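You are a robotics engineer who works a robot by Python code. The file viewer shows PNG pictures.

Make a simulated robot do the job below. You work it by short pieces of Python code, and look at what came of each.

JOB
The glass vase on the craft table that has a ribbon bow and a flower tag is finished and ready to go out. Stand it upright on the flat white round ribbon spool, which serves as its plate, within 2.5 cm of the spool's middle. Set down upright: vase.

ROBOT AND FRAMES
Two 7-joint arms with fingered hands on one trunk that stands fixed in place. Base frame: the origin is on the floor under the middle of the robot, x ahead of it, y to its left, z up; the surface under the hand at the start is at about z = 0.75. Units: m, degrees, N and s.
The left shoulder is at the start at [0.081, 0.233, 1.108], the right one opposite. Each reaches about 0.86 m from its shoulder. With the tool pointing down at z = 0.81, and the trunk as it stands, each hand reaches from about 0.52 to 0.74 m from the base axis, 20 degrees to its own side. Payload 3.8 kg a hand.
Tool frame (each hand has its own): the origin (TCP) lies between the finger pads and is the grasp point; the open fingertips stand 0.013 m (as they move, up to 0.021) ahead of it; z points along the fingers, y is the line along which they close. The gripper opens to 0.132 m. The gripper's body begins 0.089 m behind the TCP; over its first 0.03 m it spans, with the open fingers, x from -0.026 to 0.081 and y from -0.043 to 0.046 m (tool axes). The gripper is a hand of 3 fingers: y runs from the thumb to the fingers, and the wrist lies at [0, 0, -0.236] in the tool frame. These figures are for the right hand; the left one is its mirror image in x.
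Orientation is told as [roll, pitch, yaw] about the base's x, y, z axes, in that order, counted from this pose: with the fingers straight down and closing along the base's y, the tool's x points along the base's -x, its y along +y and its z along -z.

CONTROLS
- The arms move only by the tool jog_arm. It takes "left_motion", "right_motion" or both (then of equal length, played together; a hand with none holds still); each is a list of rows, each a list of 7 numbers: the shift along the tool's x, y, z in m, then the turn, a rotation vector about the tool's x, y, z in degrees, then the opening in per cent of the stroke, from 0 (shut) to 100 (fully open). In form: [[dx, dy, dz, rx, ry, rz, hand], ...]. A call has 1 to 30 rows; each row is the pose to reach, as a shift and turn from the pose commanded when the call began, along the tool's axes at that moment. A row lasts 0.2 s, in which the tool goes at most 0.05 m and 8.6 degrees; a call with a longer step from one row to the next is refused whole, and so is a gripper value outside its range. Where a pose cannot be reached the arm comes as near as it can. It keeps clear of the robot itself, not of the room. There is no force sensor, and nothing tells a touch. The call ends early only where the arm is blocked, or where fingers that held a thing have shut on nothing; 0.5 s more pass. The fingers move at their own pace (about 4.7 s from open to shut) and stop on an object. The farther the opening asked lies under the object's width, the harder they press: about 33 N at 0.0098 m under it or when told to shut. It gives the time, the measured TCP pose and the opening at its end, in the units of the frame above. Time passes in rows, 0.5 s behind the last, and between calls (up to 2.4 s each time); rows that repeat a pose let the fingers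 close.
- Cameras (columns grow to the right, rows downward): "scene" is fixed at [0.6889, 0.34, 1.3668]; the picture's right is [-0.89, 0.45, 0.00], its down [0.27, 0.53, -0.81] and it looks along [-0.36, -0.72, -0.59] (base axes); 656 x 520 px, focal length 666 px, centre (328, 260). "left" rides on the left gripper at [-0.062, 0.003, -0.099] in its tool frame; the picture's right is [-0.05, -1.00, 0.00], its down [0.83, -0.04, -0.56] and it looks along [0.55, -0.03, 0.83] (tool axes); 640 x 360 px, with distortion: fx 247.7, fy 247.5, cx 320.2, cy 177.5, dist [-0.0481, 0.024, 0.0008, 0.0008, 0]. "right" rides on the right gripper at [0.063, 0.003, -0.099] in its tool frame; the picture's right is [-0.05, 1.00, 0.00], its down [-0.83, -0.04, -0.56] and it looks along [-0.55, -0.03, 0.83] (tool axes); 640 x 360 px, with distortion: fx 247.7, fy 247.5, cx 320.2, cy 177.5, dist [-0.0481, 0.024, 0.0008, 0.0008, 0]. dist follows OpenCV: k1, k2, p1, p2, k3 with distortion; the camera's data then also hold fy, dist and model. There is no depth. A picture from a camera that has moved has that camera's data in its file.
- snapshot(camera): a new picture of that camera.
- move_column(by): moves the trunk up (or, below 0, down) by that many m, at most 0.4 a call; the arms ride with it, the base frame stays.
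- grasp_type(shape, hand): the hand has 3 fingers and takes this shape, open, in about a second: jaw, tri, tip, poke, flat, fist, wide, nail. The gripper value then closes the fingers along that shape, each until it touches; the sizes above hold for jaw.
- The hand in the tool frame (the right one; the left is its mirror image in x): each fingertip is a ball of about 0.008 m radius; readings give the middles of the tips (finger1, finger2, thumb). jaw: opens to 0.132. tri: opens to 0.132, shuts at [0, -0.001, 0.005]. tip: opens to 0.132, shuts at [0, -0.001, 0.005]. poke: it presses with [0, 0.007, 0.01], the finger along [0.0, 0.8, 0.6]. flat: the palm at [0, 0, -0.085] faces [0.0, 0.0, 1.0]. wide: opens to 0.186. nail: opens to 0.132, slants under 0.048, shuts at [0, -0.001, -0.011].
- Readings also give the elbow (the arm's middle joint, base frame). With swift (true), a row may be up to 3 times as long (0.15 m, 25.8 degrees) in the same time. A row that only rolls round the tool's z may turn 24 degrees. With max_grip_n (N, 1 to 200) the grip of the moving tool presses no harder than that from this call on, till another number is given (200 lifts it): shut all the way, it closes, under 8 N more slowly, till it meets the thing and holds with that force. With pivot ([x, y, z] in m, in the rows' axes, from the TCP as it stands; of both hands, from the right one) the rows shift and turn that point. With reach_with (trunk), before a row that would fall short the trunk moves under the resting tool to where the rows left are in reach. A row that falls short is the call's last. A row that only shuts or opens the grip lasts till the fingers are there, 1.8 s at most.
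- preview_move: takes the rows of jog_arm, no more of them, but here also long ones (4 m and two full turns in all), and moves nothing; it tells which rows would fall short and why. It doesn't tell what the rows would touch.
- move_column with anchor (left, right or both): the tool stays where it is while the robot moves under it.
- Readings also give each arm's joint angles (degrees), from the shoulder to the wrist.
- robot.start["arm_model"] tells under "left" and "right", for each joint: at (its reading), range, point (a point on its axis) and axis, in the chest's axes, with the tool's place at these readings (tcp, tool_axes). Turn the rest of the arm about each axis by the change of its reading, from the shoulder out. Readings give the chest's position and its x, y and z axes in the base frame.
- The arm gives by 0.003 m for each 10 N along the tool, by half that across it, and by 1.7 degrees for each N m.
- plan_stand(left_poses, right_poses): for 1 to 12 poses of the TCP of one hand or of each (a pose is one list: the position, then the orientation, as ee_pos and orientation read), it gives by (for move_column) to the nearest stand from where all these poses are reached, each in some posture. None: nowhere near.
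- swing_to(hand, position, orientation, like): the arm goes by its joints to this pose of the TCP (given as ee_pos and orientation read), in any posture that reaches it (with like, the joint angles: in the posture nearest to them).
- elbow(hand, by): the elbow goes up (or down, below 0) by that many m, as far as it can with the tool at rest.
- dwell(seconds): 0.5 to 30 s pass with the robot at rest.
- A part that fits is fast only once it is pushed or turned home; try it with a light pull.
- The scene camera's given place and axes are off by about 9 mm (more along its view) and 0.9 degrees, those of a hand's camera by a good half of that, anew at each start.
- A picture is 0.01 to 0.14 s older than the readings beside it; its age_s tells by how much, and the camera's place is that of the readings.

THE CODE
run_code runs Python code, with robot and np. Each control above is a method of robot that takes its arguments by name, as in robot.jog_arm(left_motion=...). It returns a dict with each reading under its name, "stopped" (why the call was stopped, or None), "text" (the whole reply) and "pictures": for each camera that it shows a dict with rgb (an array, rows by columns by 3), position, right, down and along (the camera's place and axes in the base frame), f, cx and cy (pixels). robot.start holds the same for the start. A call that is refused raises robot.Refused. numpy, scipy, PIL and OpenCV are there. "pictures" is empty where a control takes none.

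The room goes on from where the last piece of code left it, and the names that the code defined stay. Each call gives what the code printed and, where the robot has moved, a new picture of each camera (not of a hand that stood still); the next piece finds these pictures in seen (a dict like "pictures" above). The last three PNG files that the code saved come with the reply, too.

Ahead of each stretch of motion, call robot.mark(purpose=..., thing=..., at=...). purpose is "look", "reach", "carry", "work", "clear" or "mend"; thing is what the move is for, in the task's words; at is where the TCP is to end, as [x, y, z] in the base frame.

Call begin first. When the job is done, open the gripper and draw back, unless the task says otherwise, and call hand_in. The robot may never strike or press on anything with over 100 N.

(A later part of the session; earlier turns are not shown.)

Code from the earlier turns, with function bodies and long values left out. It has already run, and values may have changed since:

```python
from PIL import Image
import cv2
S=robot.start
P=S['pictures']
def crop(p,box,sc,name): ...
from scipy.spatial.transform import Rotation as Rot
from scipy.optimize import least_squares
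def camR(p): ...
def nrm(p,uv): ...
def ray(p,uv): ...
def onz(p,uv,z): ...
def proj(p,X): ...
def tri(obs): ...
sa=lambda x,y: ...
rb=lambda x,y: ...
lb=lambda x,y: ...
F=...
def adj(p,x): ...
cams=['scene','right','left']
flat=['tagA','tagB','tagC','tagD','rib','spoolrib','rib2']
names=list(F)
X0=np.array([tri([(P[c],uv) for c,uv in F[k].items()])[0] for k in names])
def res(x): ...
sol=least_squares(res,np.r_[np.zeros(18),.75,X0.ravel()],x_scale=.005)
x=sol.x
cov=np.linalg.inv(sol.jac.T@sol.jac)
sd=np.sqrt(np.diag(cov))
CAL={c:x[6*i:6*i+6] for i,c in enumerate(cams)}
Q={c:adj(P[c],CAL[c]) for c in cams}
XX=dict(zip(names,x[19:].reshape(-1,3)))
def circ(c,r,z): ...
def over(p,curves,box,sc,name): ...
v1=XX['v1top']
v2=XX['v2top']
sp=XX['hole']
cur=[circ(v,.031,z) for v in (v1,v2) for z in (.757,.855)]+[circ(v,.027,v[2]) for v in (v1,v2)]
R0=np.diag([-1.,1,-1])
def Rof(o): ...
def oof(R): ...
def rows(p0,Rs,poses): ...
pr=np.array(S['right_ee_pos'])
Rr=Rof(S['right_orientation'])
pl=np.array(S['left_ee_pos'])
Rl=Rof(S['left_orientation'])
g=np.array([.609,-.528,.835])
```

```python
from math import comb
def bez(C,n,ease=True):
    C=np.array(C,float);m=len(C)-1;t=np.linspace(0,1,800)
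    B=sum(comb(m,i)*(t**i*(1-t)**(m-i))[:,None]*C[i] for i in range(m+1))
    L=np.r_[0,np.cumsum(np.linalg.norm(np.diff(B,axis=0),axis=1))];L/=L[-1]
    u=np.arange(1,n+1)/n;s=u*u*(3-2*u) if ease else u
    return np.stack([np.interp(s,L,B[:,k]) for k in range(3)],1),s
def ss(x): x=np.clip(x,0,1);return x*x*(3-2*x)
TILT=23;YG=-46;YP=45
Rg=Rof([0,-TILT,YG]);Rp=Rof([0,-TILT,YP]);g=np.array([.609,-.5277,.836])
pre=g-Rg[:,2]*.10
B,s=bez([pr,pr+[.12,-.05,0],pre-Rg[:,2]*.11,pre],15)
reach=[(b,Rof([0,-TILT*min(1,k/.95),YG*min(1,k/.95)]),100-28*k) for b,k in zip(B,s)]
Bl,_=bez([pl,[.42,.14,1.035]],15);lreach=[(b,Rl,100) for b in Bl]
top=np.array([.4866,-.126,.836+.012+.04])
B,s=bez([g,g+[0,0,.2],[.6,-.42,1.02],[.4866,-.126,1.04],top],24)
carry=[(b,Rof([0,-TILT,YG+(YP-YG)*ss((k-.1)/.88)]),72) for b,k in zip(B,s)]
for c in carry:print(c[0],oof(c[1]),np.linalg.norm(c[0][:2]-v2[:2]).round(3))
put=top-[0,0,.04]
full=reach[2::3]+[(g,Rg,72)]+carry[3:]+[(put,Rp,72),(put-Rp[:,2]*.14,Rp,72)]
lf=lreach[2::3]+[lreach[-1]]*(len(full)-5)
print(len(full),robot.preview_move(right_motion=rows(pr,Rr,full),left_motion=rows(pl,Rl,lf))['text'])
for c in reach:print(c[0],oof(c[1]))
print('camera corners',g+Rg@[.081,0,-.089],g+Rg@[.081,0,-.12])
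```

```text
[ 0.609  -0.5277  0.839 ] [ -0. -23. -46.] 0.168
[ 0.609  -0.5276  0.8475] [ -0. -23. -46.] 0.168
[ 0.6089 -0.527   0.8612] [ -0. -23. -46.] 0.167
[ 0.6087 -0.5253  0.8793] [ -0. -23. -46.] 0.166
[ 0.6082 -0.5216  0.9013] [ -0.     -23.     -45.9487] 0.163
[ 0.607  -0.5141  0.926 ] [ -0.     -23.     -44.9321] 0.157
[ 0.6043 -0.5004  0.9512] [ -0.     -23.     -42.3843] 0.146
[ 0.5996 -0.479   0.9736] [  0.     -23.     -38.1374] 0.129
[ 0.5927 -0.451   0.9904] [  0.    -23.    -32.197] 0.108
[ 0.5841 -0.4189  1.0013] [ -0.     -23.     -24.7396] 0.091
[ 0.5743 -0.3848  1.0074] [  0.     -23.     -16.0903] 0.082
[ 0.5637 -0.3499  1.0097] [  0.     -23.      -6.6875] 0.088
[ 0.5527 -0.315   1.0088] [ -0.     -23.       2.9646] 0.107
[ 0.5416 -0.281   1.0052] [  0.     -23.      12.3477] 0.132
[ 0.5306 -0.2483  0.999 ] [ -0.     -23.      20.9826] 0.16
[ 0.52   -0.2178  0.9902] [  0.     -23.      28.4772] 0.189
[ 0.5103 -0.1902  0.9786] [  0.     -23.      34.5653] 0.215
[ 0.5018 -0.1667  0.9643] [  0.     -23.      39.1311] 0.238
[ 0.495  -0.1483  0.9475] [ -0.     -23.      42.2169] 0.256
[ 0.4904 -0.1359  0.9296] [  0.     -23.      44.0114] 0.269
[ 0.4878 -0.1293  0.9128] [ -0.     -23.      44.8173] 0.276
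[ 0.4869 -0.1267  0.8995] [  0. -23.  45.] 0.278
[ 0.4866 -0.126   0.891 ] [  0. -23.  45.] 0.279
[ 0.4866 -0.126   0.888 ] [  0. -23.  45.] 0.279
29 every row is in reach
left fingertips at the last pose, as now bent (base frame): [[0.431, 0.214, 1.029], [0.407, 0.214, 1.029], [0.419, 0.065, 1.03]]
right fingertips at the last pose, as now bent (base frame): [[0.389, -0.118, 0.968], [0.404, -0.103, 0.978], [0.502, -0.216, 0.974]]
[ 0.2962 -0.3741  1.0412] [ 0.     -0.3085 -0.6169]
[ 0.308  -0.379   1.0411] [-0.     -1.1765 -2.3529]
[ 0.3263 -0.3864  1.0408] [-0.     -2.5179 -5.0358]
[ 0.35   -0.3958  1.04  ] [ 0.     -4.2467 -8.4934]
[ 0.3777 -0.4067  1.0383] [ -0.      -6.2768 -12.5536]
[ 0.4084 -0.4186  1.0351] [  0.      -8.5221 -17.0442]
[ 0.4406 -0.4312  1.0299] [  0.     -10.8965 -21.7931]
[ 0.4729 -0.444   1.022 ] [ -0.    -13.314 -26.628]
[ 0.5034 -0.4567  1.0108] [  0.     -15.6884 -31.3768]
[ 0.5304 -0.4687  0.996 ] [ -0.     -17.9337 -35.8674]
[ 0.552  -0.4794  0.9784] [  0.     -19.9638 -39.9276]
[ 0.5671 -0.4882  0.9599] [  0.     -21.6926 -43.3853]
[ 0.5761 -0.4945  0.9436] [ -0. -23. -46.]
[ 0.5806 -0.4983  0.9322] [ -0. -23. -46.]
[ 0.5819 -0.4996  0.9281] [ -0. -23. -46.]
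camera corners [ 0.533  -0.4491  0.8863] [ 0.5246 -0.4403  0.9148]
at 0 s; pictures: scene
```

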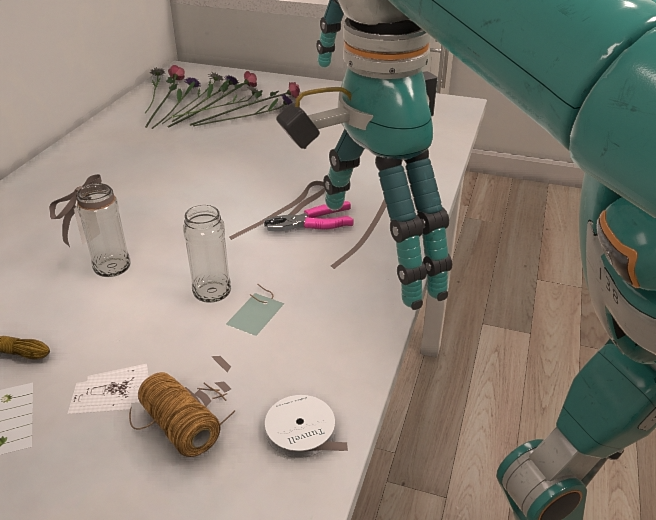

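```python
robot.mark(purpose="reach",thing="glass vase with ribbon bow and flower tag",at=g.tolist())
r=robot.jog_arm(right_motion=rows(pr,Rr,reach),left_motion=rows(pl,Rl,lreach))
print(r['text']);r1=r
```

```text
time: 3.5
left_ee_pos: [0.4186, 0.1408, 1.0339]
left_orientation: [0.0, 0.0, 0.0]
left_opening: 0.1321
left_shape: jaw
left_fingertips: [[-0.0115, 0.074, 0.0059], [0.0117, 0.074, 0.0047], [0.0009, -0.0749, 0.0049]]
left_joint angles: [121.1, 67.8, -64.2, 114.4, -67.3, 100.9, -12.3]
left_elbow: [0.3303, 0.4126, 1.2011]
right_ee_pos: [0.5828, -0.4991, 0.9283]
right_orientation: [0.0, -22.8, -46.0]
right_opening: 0.0941
right_shape: jaw
right_fingertips: [[0.0115, 0.0559, 0.0053], [-0.0119, 0.0556, 0.0049], [0.0007, -0.0571, 0.0049]]
right_joint angles: [-29.4, 138.8, 32.1, 80.1, -72.3, 55.2, 156.0]
right_elbow: [0.2389, -0.4534, 1.2463]
left joints allow a turn about the tool's z of: [160.0, -190.0]
right joints allow a turn about the tool's z of: [20.0, -330.0]
trunk travel left (down, up): [-0.394, 0.087]
chest position: [0.0354, 0.0, 1.0952]
chest axes: [[0.91, -0.0001, -0.4147], [0.0, 1.0, -0.0001], [0.4147, 0.0001, 0.91]]
at 4 s; pictures: scene, right, left
```

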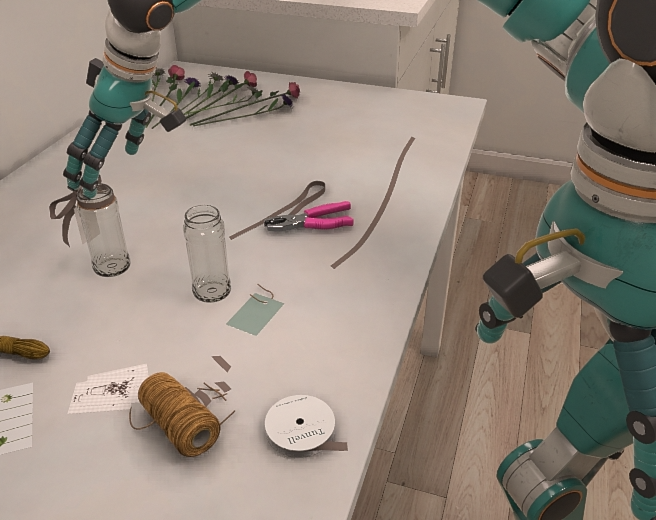

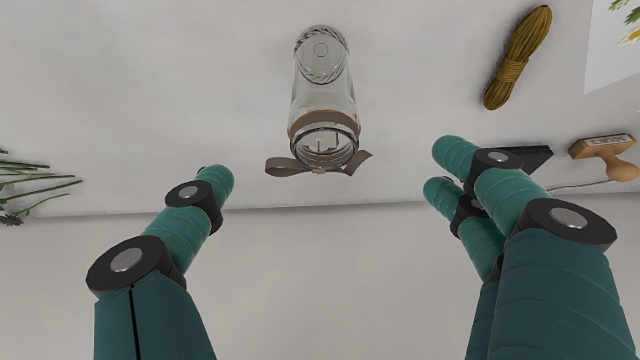

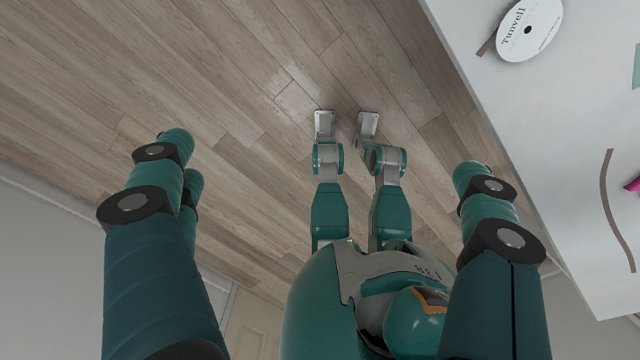

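```python
P1=dict(seen);Q1={c:adj(P1[c],CAL[c]) for c in cams}
cur=[circ(v1,.0275,z) for z in (.757,.857)]+[circ(v1,.023,v1[2]),XX['v1bot'][None]]
over(Q1['right'],cur,(250,10,390,190),6,'a.png')
def tips(r,h='right'): return np.array(r[h+'_ee_pos'])+np.array(r[h+'_fingertips'])@Rof(r[h+'_orientation']).T
over(Q1['scene'],[tips(r1)],(40,80,200,230),7,'b.png')
over(Q1['left'],[circ(sp,.04,sp[2]),sp[None]],(470,0,580,80),9,'c.png')
```

```text
at 4 s; pictures: a.png, b.png, c.png
```

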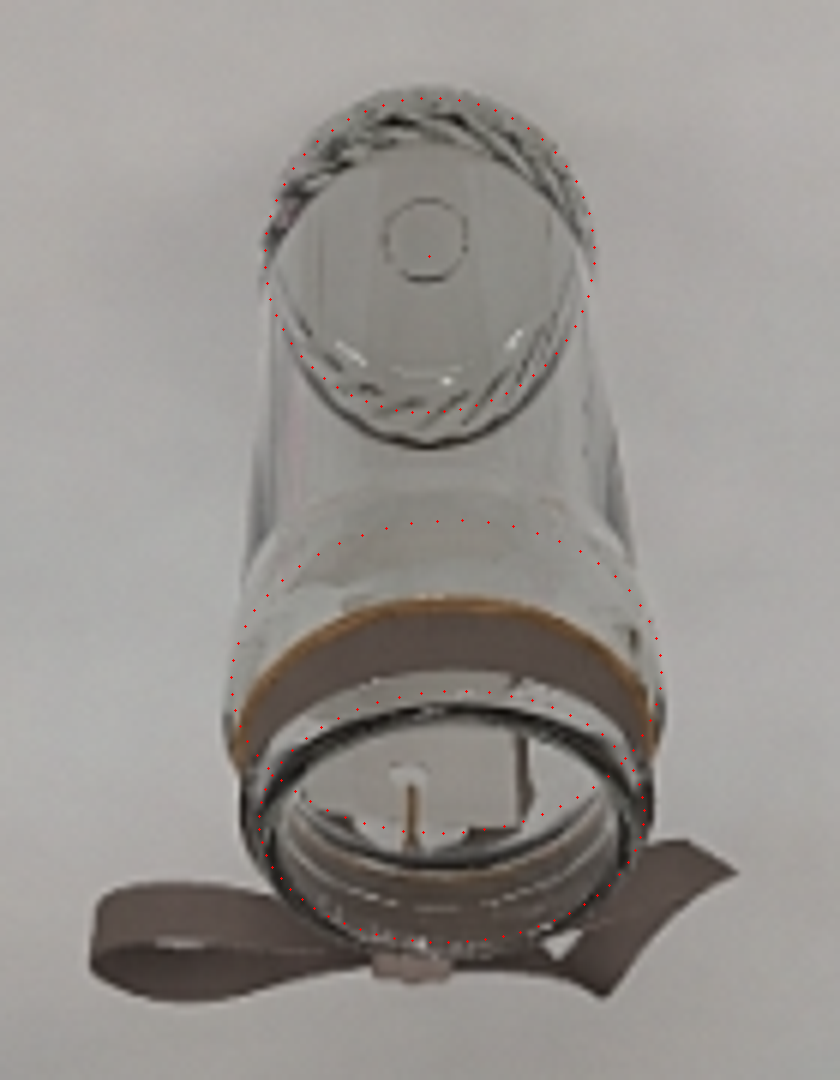

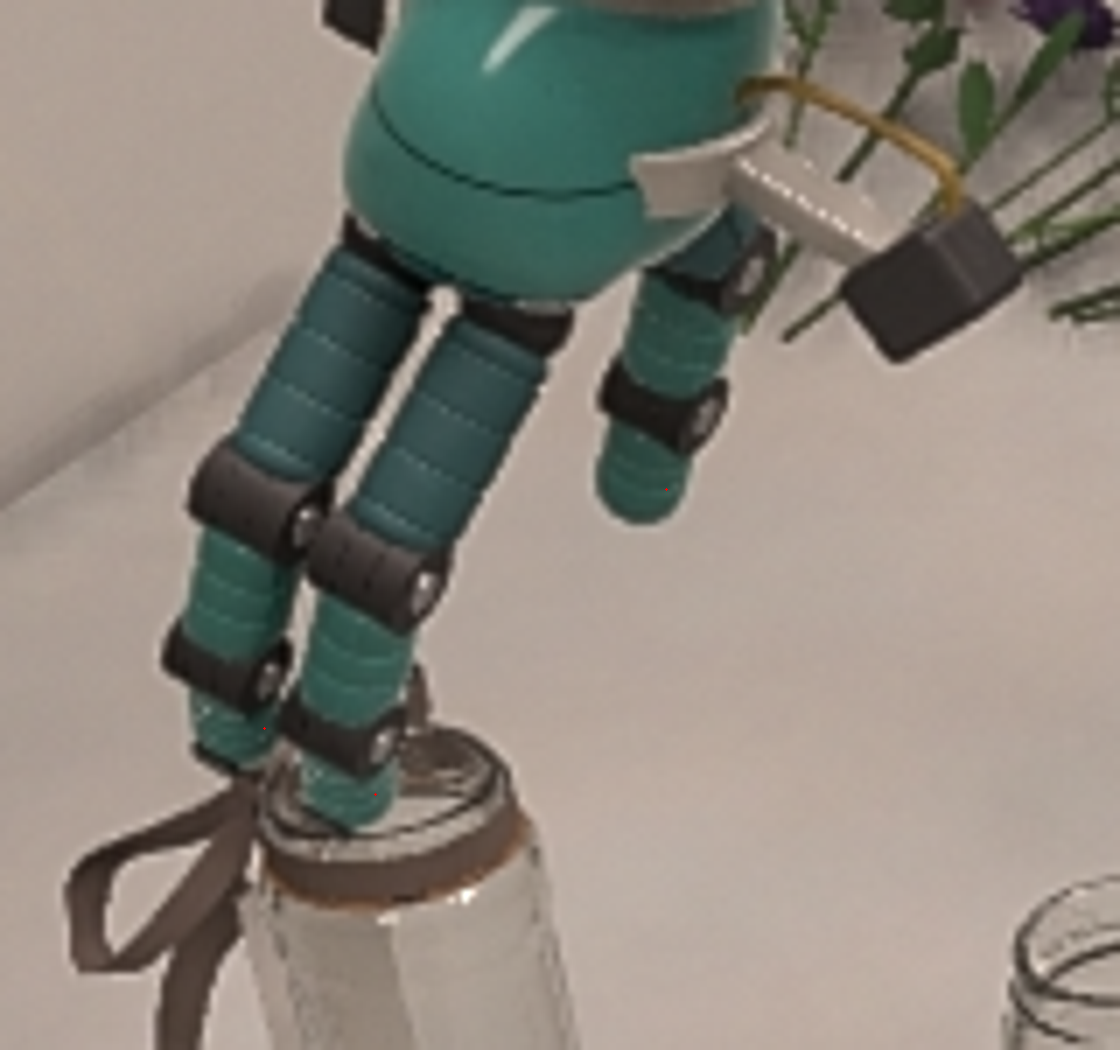

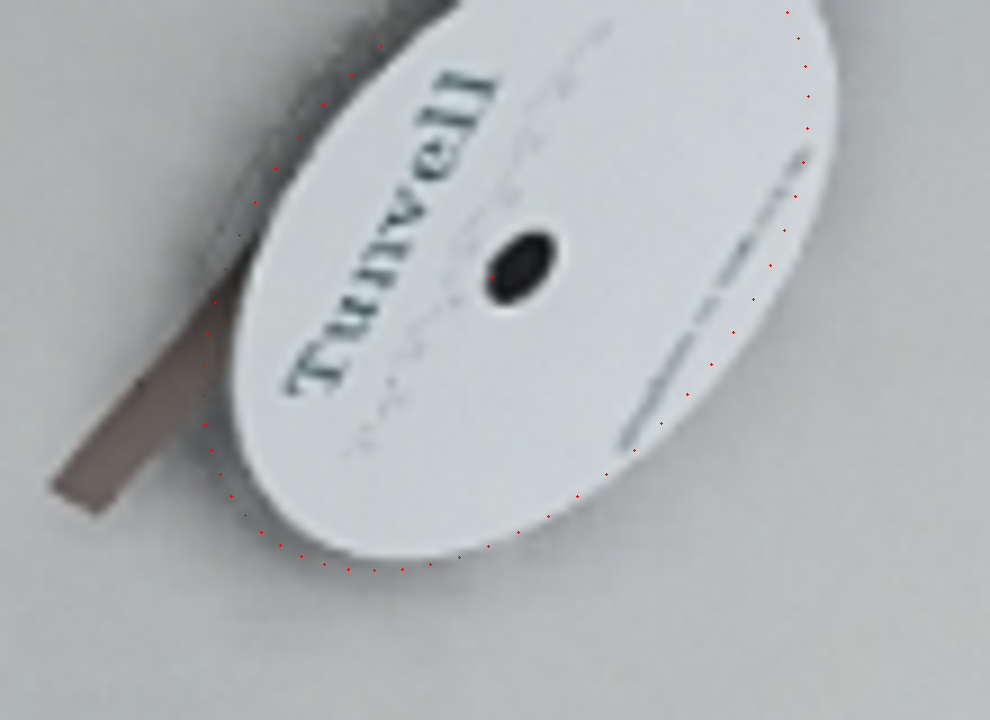

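```python
def balls(p,T,rad=.008):
    out=[]
    for X in T:
        d=X-p['position'];d/=np.linalg.norm(d);a=np.cross(d,[0,0,1.]);a/=np.linalg.norm(a);b=np.cross(d,a)
        t=np.linspace(0,2*np.pi,40)[:,None];out.append(np.r_[X+rad*(np.cos(t)*a+np.sin(t)*b),X[None]])
    return out
over(P1['right'],balls(P1['right'],tips(r1)),(180,120,490,230),4,'a.png')
over(P['left'],balls(P['left'],tips(S,'left')),(140,110,510,220),4,'b.png')
over(Q['scene'],balls(Q['scene'],np.r_[tips(S,'left'),tips(S)]),(300,30,470,330),4,'c.png')
```

```text
at 4 s; pictures: a.png, b.png, c.png
```

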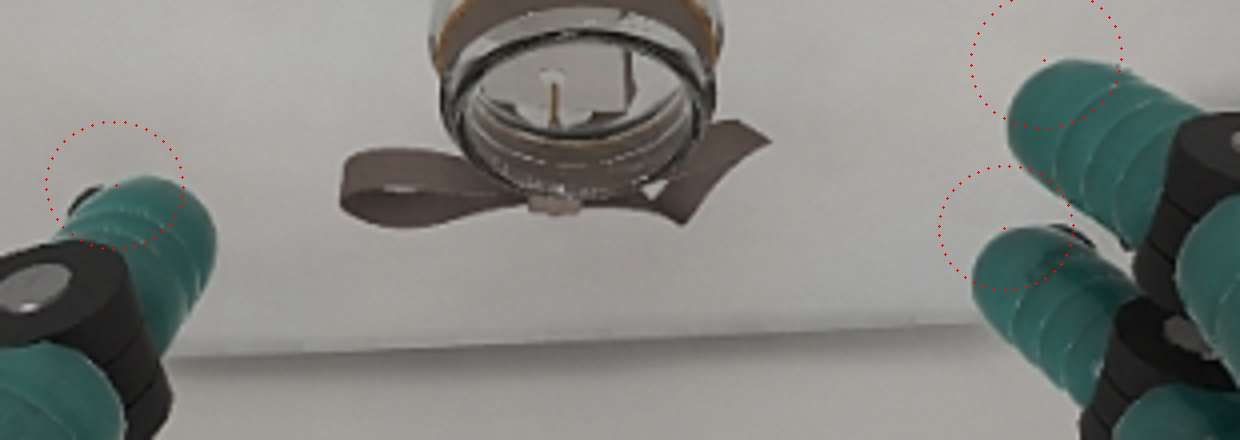

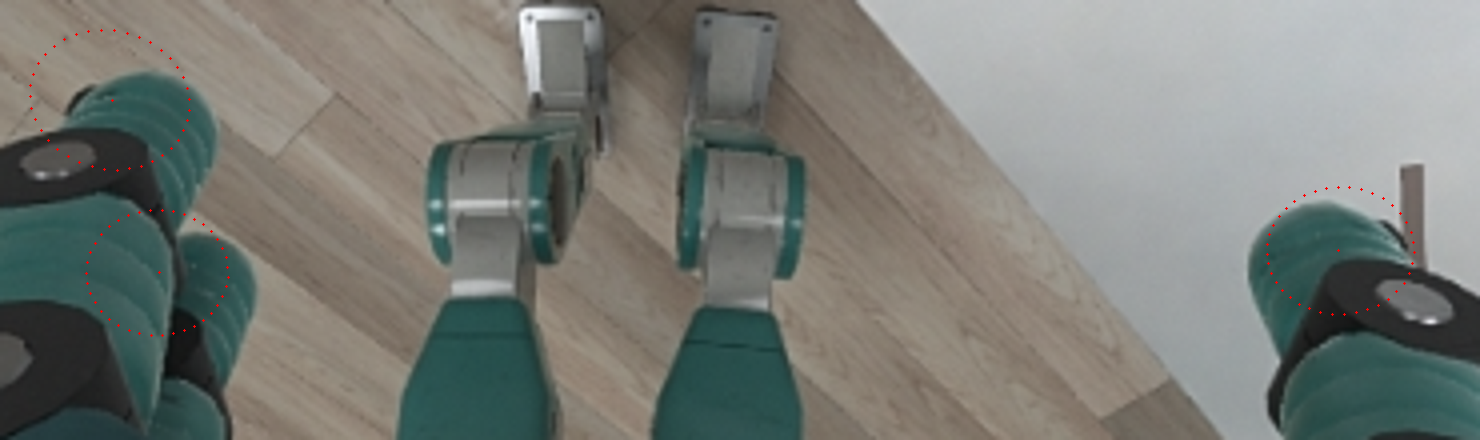

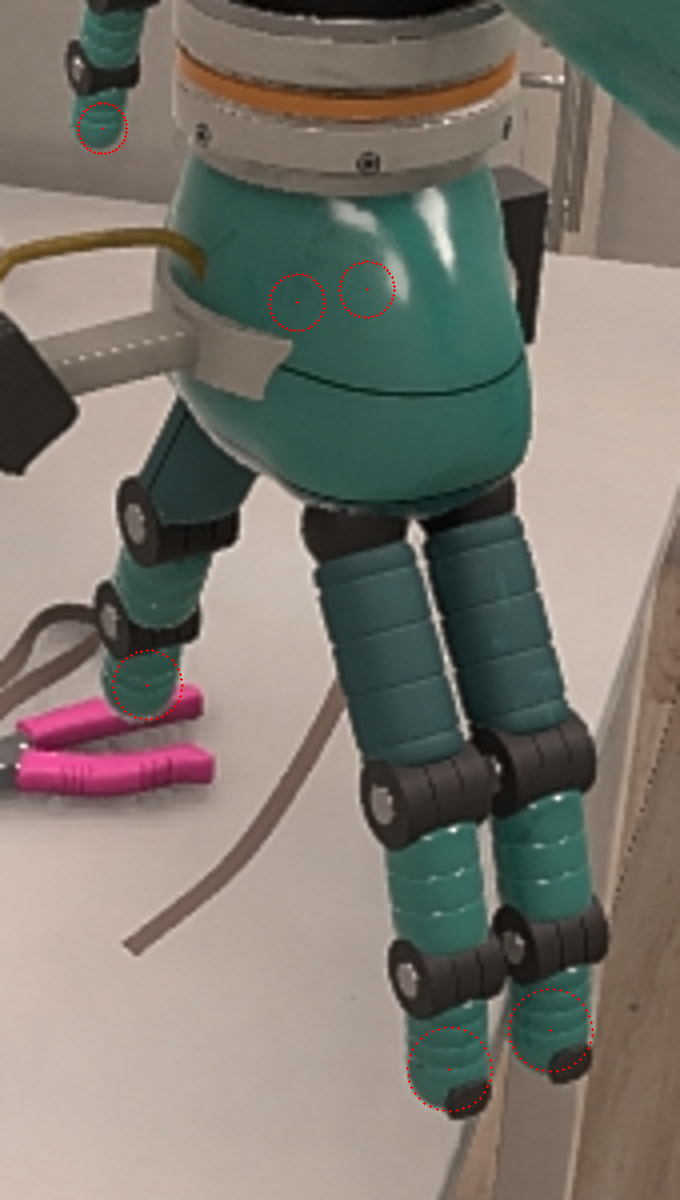

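```python
PS={'scene':(P['scene'],'scene',None),'right':(P['right'],'right','r0'),'left':(P['left'],'left','l0'),'right1':(P1['right'],'right','r1'),'left1':(P1['left'],'left','l1')}
F['hole']['left1']=(470+521/9,267/9);F['spoolrib']['left1']=(470+72/9,503/9)
F['v1bot']['right1']=(250+426/6,10+240/6);F['v1top']['right1']=(250+447/6,10+838/6)
F['rib2']['left1']=(610.5,149)
TO=[] # (view, posekey, reading, hand, idx, uv, sigma)
for i,a in enumerate([(1080,130),(1036,290),(148,243)]):TO.append(('right1','r1',r1,'right',i,(180+a[0]/4,120+a[1]/4),2.5))
for i,a in enumerate([(145,142),(195,296),(1318,268)]):TO.append(('left','l0',S,'left',i,(140+a[0]/4,110+a[1]/4),2.5))
for i,a in enumerate([(348,785),(236,722),(641,478)]):TO.append(('scene','r1',r1,'right',i,(40+a[0]/7,80+a[1]/7),.8))
for i,a in enumerate([(448,1068),(550,1030),(140,680)]):TO.append(('scene','l0',S,'left',i,(300+a[0]/4,30+a[1]/4),1))
TO.append(('scene','r0',S,'right',2,(300+98/4,30+123/4),.8))
def BA():
    global names
    names=list(F);pk=sorted({v[2] for v in PS.values() if v[2]}|{t[1] for t in TO})
    X0=np.array([tri([(PS[c][0],uv) for c,uv in F[k].items()])[0] for k in names])
    n0=20+3*len(pk)
    def views(x):
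        E={k:x[20+3*i:23+3*i] for i,k in enumerate(pk)};E[None]=np.zeros(3);V={}
        for k,(p,c,e) in PS.items():
            i=cams.index(c);V[k]=adj(p,x[6*i:6*i+6]);V[k]['position']=V[k]['position']+E[e]
        return V,E
    def res(x):
        r=[]
        for i,c in enumerate(cams):
            e=x[6*i:6*i+6];s=1 if c=='scene' else .6
            r+=list(e[:3]/(np.array([.0052,.0052,.009])*s))+list(e[3:]/(np.radians(.52)*s))
        zt=x[18];r+=[(zt-.75)/.005,x[19]/.002];r+=list(x[20:n0]/.0012)
        V,E=views(x);X=x[n0:].reshape(-1,3)
        for k,Xk in zip(names,X):
            for c,uv in F[k].items(): r+=list((proj(V[c],Xk)[0]-uv)/(1.2 if k[0]=='v' else .6))
            if k in flat: r.append((Xk[2]-zt-.0005)/.0007)
        for a,b in (('v1bot','v1top'),('v2bot','v2top')): r+=list((X[names.index(a)]-X[names.index(b)])[:2]/.0005)
        for v,e,rd,h,i,uv,sg in TO:
            T=tips(rd,h)[i]+E[e]+Rof(rd[h+'_orientation'])[:,2]*x[19]
            r+=list((proj(V[v],T)[0]-uv)/sg)
        return np.array(r)
    sol=least_squares(res,np.r_[np.zeros(18),.75,np.zeros(n0-19),X0.ravel()],x_scale=.005);x=sol.x
    sd=np.sqrt(np.diag(np.linalg.inv(sol.jac.T@sol.jac)));print('cost',sol.cost,len(sol.fun)-len(x),'table',x[18],'tipz',x[19])
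    for i,c in enumerate(cams):print(c,x[6*i:6*i+3],np.degrees(x[6*i+3:6*i+6]))
    V,E=views(x);print(E)
    for k,X,s in zip(names,x[n0:].reshape(-1,3),sd[n0:].reshape(-1,3)):print(k,X,s)
    return {c:x[6*i:6*i+6] for i,c in enumerate(cams)},dict(zip(names,x[n0:].reshape(-1,3))),V,E
CAL,XX,V,E=BA()
v1=XX['v1top'];v2=XX['v2top'];sp=XX['hole']
cur=[circ(v1,.0275,z) for z in (.757,.857)]+[circ(v1,.0235,v1[2]),XX['v1bot'][None]]
over(V['right1'],cur,(250,10,390,190),6,'a.png')
```

```text
cost 18.064112384374695 75 table 0.751530628605771 tipz -0.0011341432503762985
scene [-0.0005  0.0005  0.026 ] [-0.3369  0.3834  0.0838]
right [-0.0038 -0.0069 -0.0001] [-0.0899  0.0324 -0.1392]
left [-0.0013 -0.0028 -0.0059] [-0.2957 -0.0242  0.1818]
{'l0': array([ 0.0003, -0.0003,  0.0003]), 'l1': array([-0.0006,  0.0009, -0.0005]), 'r0': array([ 0.0001,  0.0005, -0.0002]), 'r1': array([ 0.0003, -0.0008,  0.0006]), None: array([0., 0., 0.])}
hole [ 0.484  -0.1278  0.7633] [0.0011 0.0012 0.0023]
tagA [ 0.498  -0.3303  0.752 ] [0.0012 0.0014 0.0022]
tagB [ 0.4705 -0.2911  0.7517] [0.0012 0.0013 0.0022]
tagC [ 0.412  -0.3322  0.7525] [0.0012 0.0014 0.0022]
tagD [ 0.4397 -0.3721  0.7524] [0.0012 0.0015 0.0022]
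rib [ 0.4223 -0.5179  0.7516] [0.0013 0.0018 0.0023]
v2bot [ 0.4912 -0.405   0.752 ] [0.0013 0.0018 0.0028]
v2top [ 0.4912 -0.405   0.8805] [0.0013 0.0018 0.0024]
v1bot [ 0.6048 -0.5262  0.7533] [0.0015 0.0018 0.003 ]
v1top [ 0.6048 -0.5262  0.8804] [0.0015 0.0018 0.0022]
spoolrib [ 0.4487 -0.0811  0.7522] [0.0011 0.0011 0.0022]
rib2 [ 0.3134 -0.3773  0.7518] [0.0013 0.0014 0.0022]
at 4 s; pictures: a.png
```

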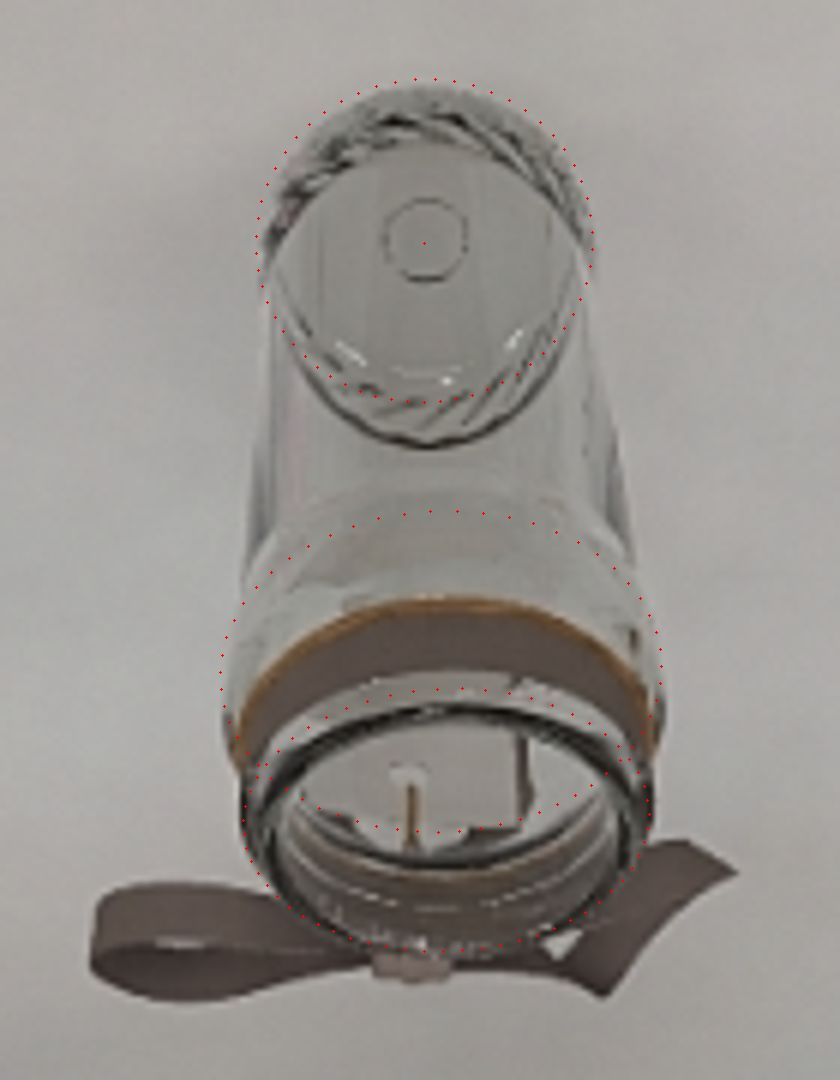

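```python
off=np.array([.001,-.0002,0])
g=np.array([v1[0],v1[1],.836]);g[:2]-=(Rg@[0,-.0007,.005])[:2];g-=off
print(g)
B,s=bez([pre,g],8)
down=[(b,Rg,72-10*ss((k-.5)/.5)) for b,k in zip(B,s)]+[(g,Rg,0)]
robot.mark(purpose="reach",thing="glass vase with ribbon bow and flower tag",at=g.tolist())
r=robot.jog_arm(right_motion=rows(pre,Rg,down),max_grip_n=15)
print(r['text']);r2=r
```

```text
[ 0.6029 -0.5241  0.836 ]
time: 7.5
left_ee_pos: [0.4187, 0.1406, 1.034]
left_orientation: [0.0, 0.0, 0.0]
left_opening: 0.1321
left_shape: jaw
left_fingertips: [[-0.0115, 0.074, 0.0059], [0.0117, 0.074, 0.0047], [0.0009, -0.0749, 0.0049]]
left_joint angles: [121.3, 67.8, -64.1, 114.4, -67.2, 101.1, -12.3]
left_elbow: [0.331, 0.418, 1.202]
right_ee_pos: [0.6025, -0.5241, 0.8364]
right_orientation: [0.1, -22.8, -46.0]
right_opening: 0.0476
right_shape: jaw
right_fingertips: [[0.0117, 0.0312, 0.0056], [-0.0116, 0.0302, 0.0049], [0.0001, -0.0333, 0.0042]]
right_joint angles: [-47.9, 144.6, 35.1, 69.5, -67.6, 43.2, 152.3]
right_elbow: [0.2797, -0.4391, 1.2008]
right joints allow a turn about the tool's z of: [20.0, -320.0]
trunk travel left (down, up): [-0.394, 0.087]
chest position: [0.0361, 0.0007, 1.0951]
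chest axes: [[0.9089, 0.0, -0.417], [0.0, 1.0, 0.0], [0.417, 0.0, 0.9089]]
at 7 s; pictures: scene, right
```

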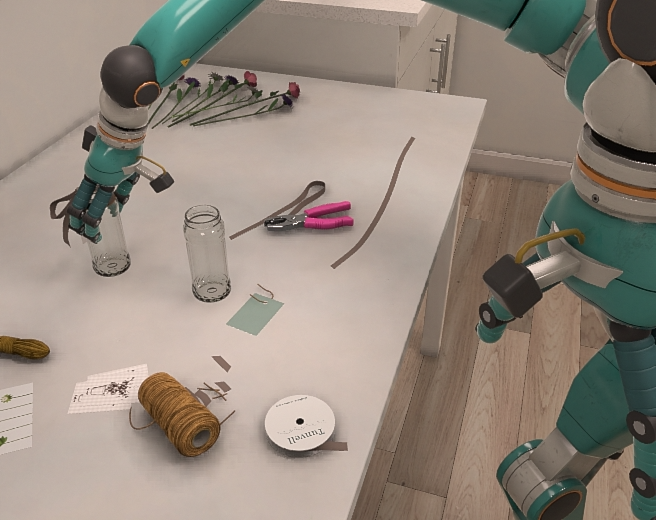

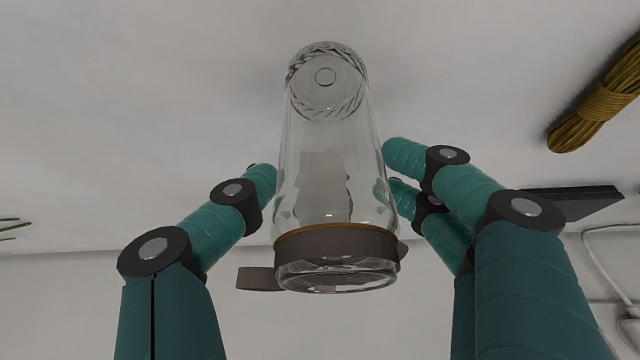

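```python
P2=dict(seen);Q2={c:adj(P2[c],CAL[c]) for c in ('scene','right')}
cur=[circ(v1,.0265,z) for z in (.757,.857)]+[circ(v1,.0235,v1[2]),XX['v1bot'][None]]
over(Q2['right'],cur,(220,20,440,310),4,'a.png')
over(Q2['scene'],cur,(40,150,190,290),6,'b.png')
vt=Rg.T@(np.array([v1[0],v1[1],.7515])-np.array(r2['right_ee_pos']))  # vase foot in tool
put=sp-Rp@vt;print(vt,put)
top=put+[0,0,.02]
B,s=bez([g,g+[0,0,.21],[.6,-.42,1.02],[put[0],put[1],1.05],top],27)
carry=[(b,Rof([0,-TILT,YG+(YP-YG)*(.5*ss((k-.08)/.86)+.5*np.clip((k-.08)/.86,0,1))]),0) for b,k in zip(B,s)]
for c in carry:print(c[0],oof(c[1])[2].round(1),np.linalg.norm(c[0][:2]-v2[:2]).round(3))
print(robot.preview_move(right_motion=rows(g,Rg,carry+[(put,Rp,0),(put-Rp[:,2]*.13,Rp,0)]))['text'])
```

```text
[0.0303 0.0002 0.0794] [ 0.4819 -0.1301  0.8482]
[ 0.6029 -0.5241  0.8384] -46.0 0.163
[ 0.6029 -0.524   0.8454] -46.0 0.163
[ 0.6029 -0.5237  0.8566] -46.0 0.163
[ 0.6029 -0.5228  0.8715] -46.0 0.162
[ 0.6027 -0.5207  0.8899] -45.4 0.161
[ 0.6022 -0.5166  0.9111] -43.2 0.157
[ 0.6012 -0.5091  0.9342] -40.1 0.151
[ 0.599  -0.4963  0.9574] -36.2 0.141
[ 0.595  -0.4769  0.9782] -31.4 0.126
[ 0.5892 -0.4517  0.994 ] -25.8 0.109
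[ 0.5817 -0.4229  1.0045] -19.5 0.092
[ 0.573  -0.3921  1.0106] -12.7 0.083
[ 0.5636 -0.3605  1.0131] -5.5 0.085
[ 0.5536 -0.3288  1.0126] 1.8 0.098
[ 0.5433 -0.2975  1.0095] 9.1 0.119
[ 0.5329 -0.2671  1.0039] 16.0 0.144
[ 0.5227 -0.2383  0.9959] 22.5 0.17
[ 0.513  -0.2115  0.9852] 28.3 0.195
[ 0.5042 -0.1877  0.972 ] 33.3 0.218
[ 0.4965 -0.1675  0.9563] 37.4 0.238
[ 0.4905 -0.1519  0.9387] 40.7 0.253
[ 0.4863 -0.1411  0.9205] 43.2 0.264
[ 0.4838 -0.1348  0.9033] 45.0 0.27
[ 0.4825 -0.1316  0.8887] 45.0 0.273
[ 0.482  -0.1304  0.8776] 45.0 0.275
[ 0.4819 -0.1302  0.8707] 45.0 0.275
[ 0.4819 -0.1301  0.8682] 45.0 0.275
every row is in reach
right fingertips at the last pose, as now bent (base frame): [[0.417, -0.15, 0.959], [0.433, -0.135, 0.969], [0.47, -0.188, 0.965]]
at 7 s; pictures: scene, a.png, b.png
```

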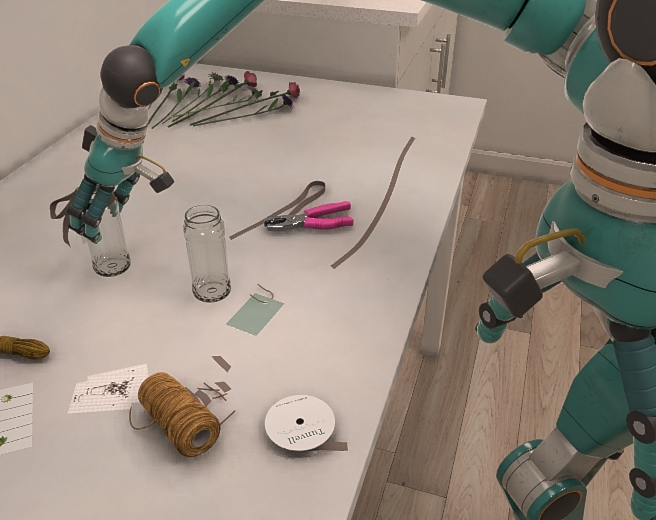

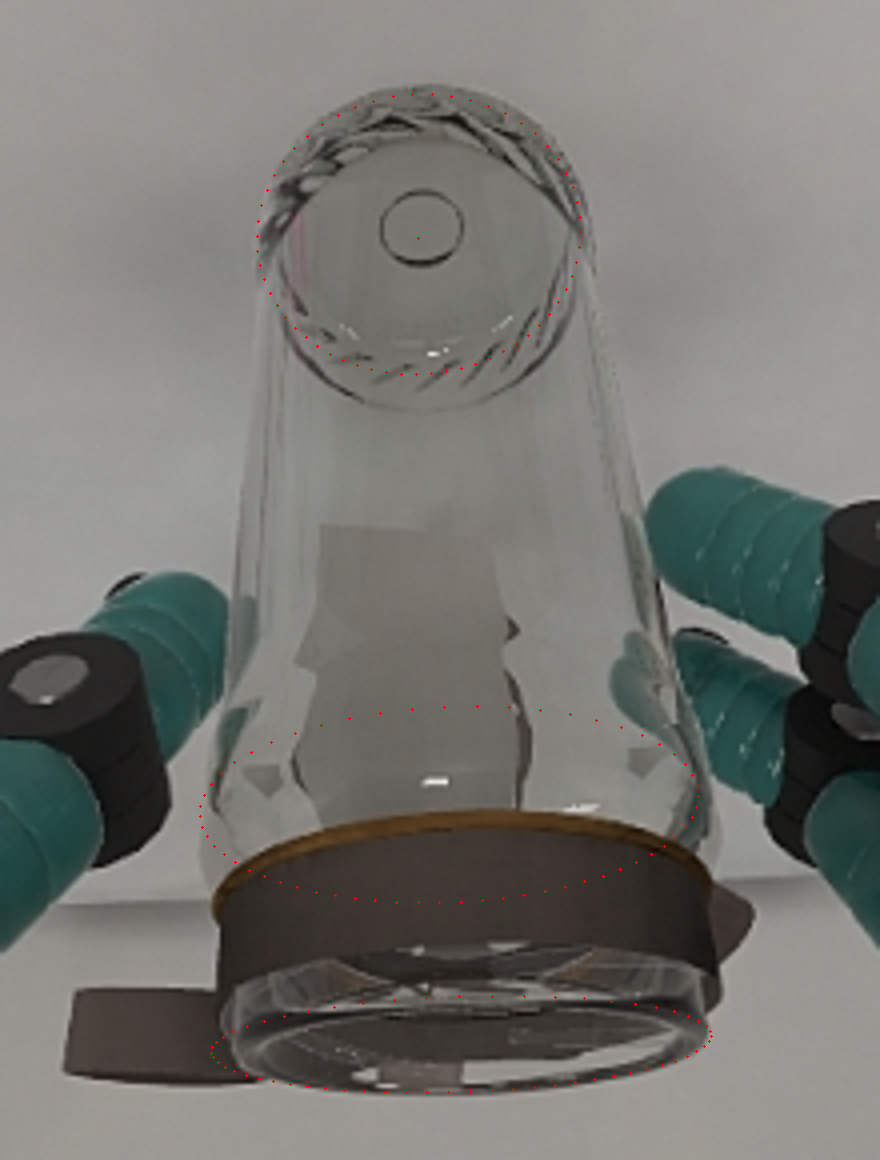

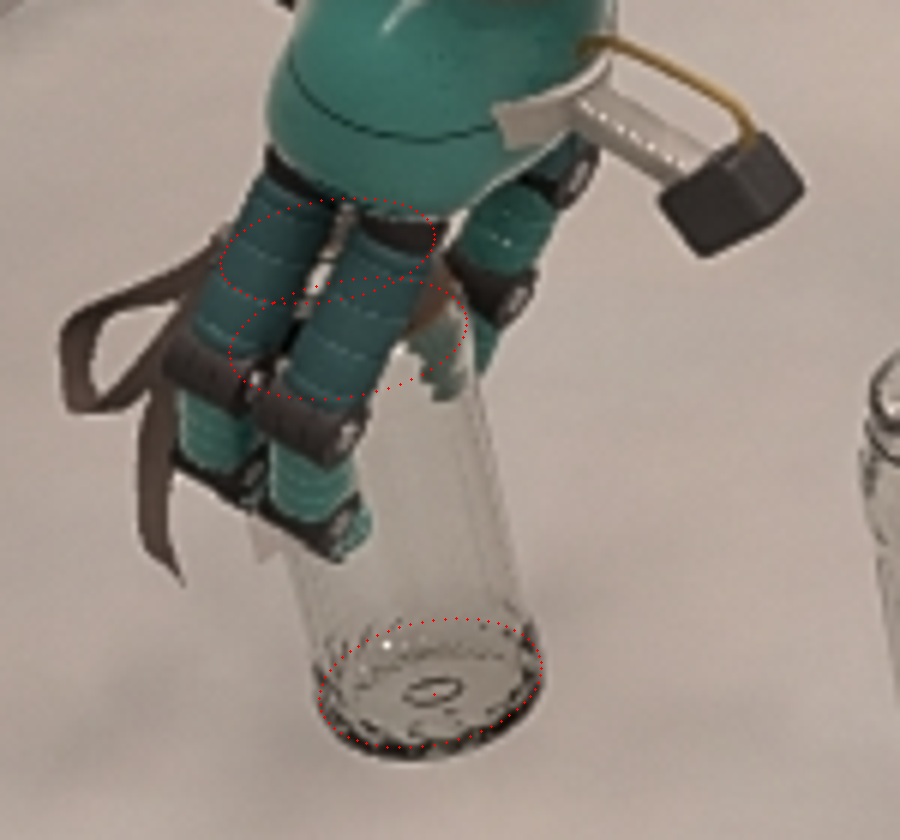

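```python
robot.mark(purpose="carry",thing="glass vase with ribbon bow and flower tag, onto the white ribbon spool",at=put.tolist())
r=robot.jog_arm(right_motion=rows(g,Rg,carry))
print(r['text']);r3=r
```

```text
time: 13.1
left_ee_pos: [0.4189, 0.1406, 1.0339]
left_orientation: [0.0, 0.0, 0.0]
left_opening: 0.1321
left_shape: jaw
left_fingertips: [[-0.0115, 0.074, 0.0059], [0.0117, 0.074, 0.0047], [0.0009, -0.0749, 0.0049]]
left_joint angles: [121.3, 67.8, -64.1, 114.4, -67.2, 101.0, -12.3]
left_elbow: [0.3296, 0.4159, 1.2039]
right_ee_pos: [0.4814, -0.1294, 0.8694]
right_orientation: [-0.1, -23.2, 44.9]
right_opening: 0.0458
right_shape: jaw
right_fingertips: [[0.0117, 0.0312, 0.0056], [-0.0116, 0.0281, 0.0048], [0.0001, -0.0333, 0.0042]]
right_joint angles: [-41.2, 146.1, 59.6, 116.9, -85.9, 38.4, 117.9]
right_elbow: [0.2785, -0.4186, 1.2295]
right joints allow a turn about the tool's z of: [50.0, -290.0]
trunk travel left (down, up): [-0.394, 0.087]
chest position: [0.0362, 0.0007, 1.0953]
chest axes: [[0.909, 0.0, -0.4169], [0.0, 1.0, 0.0], [0.4169, 0.0, 0.909]]
at 13 s; pictures: scene, right
```

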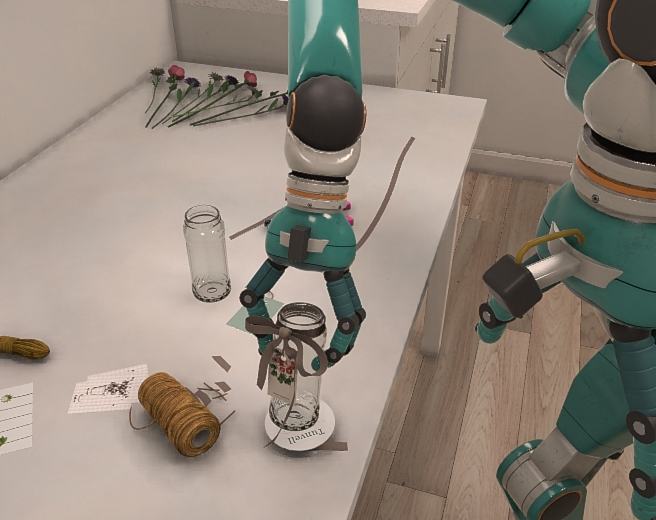

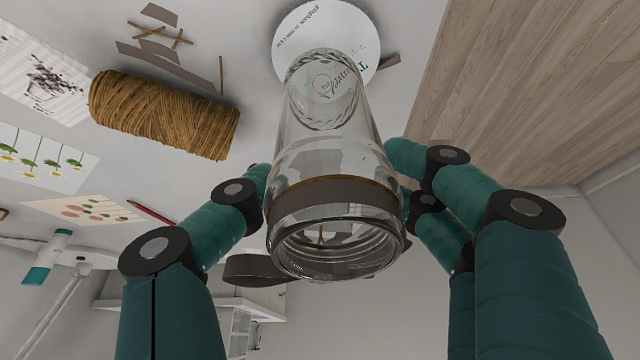

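```python
P3=dict(seen);Q3={c:adj(P3[c],CAL[c]) for c in ('scene','right')}
crop(P3['right'],(220,0,440,300),4,'a.png');crop(P3['scene'],(230,280,370,460),6,'b.png')
sn=robot.snapshot(camera='left');print(sn['text']);PL3=sn['pictures']['left'];crop(PL3,(460,0,640,120),6,'c.png')
```

```text
taken
at 13 s; pictures: a.png, b.png, c.png
```

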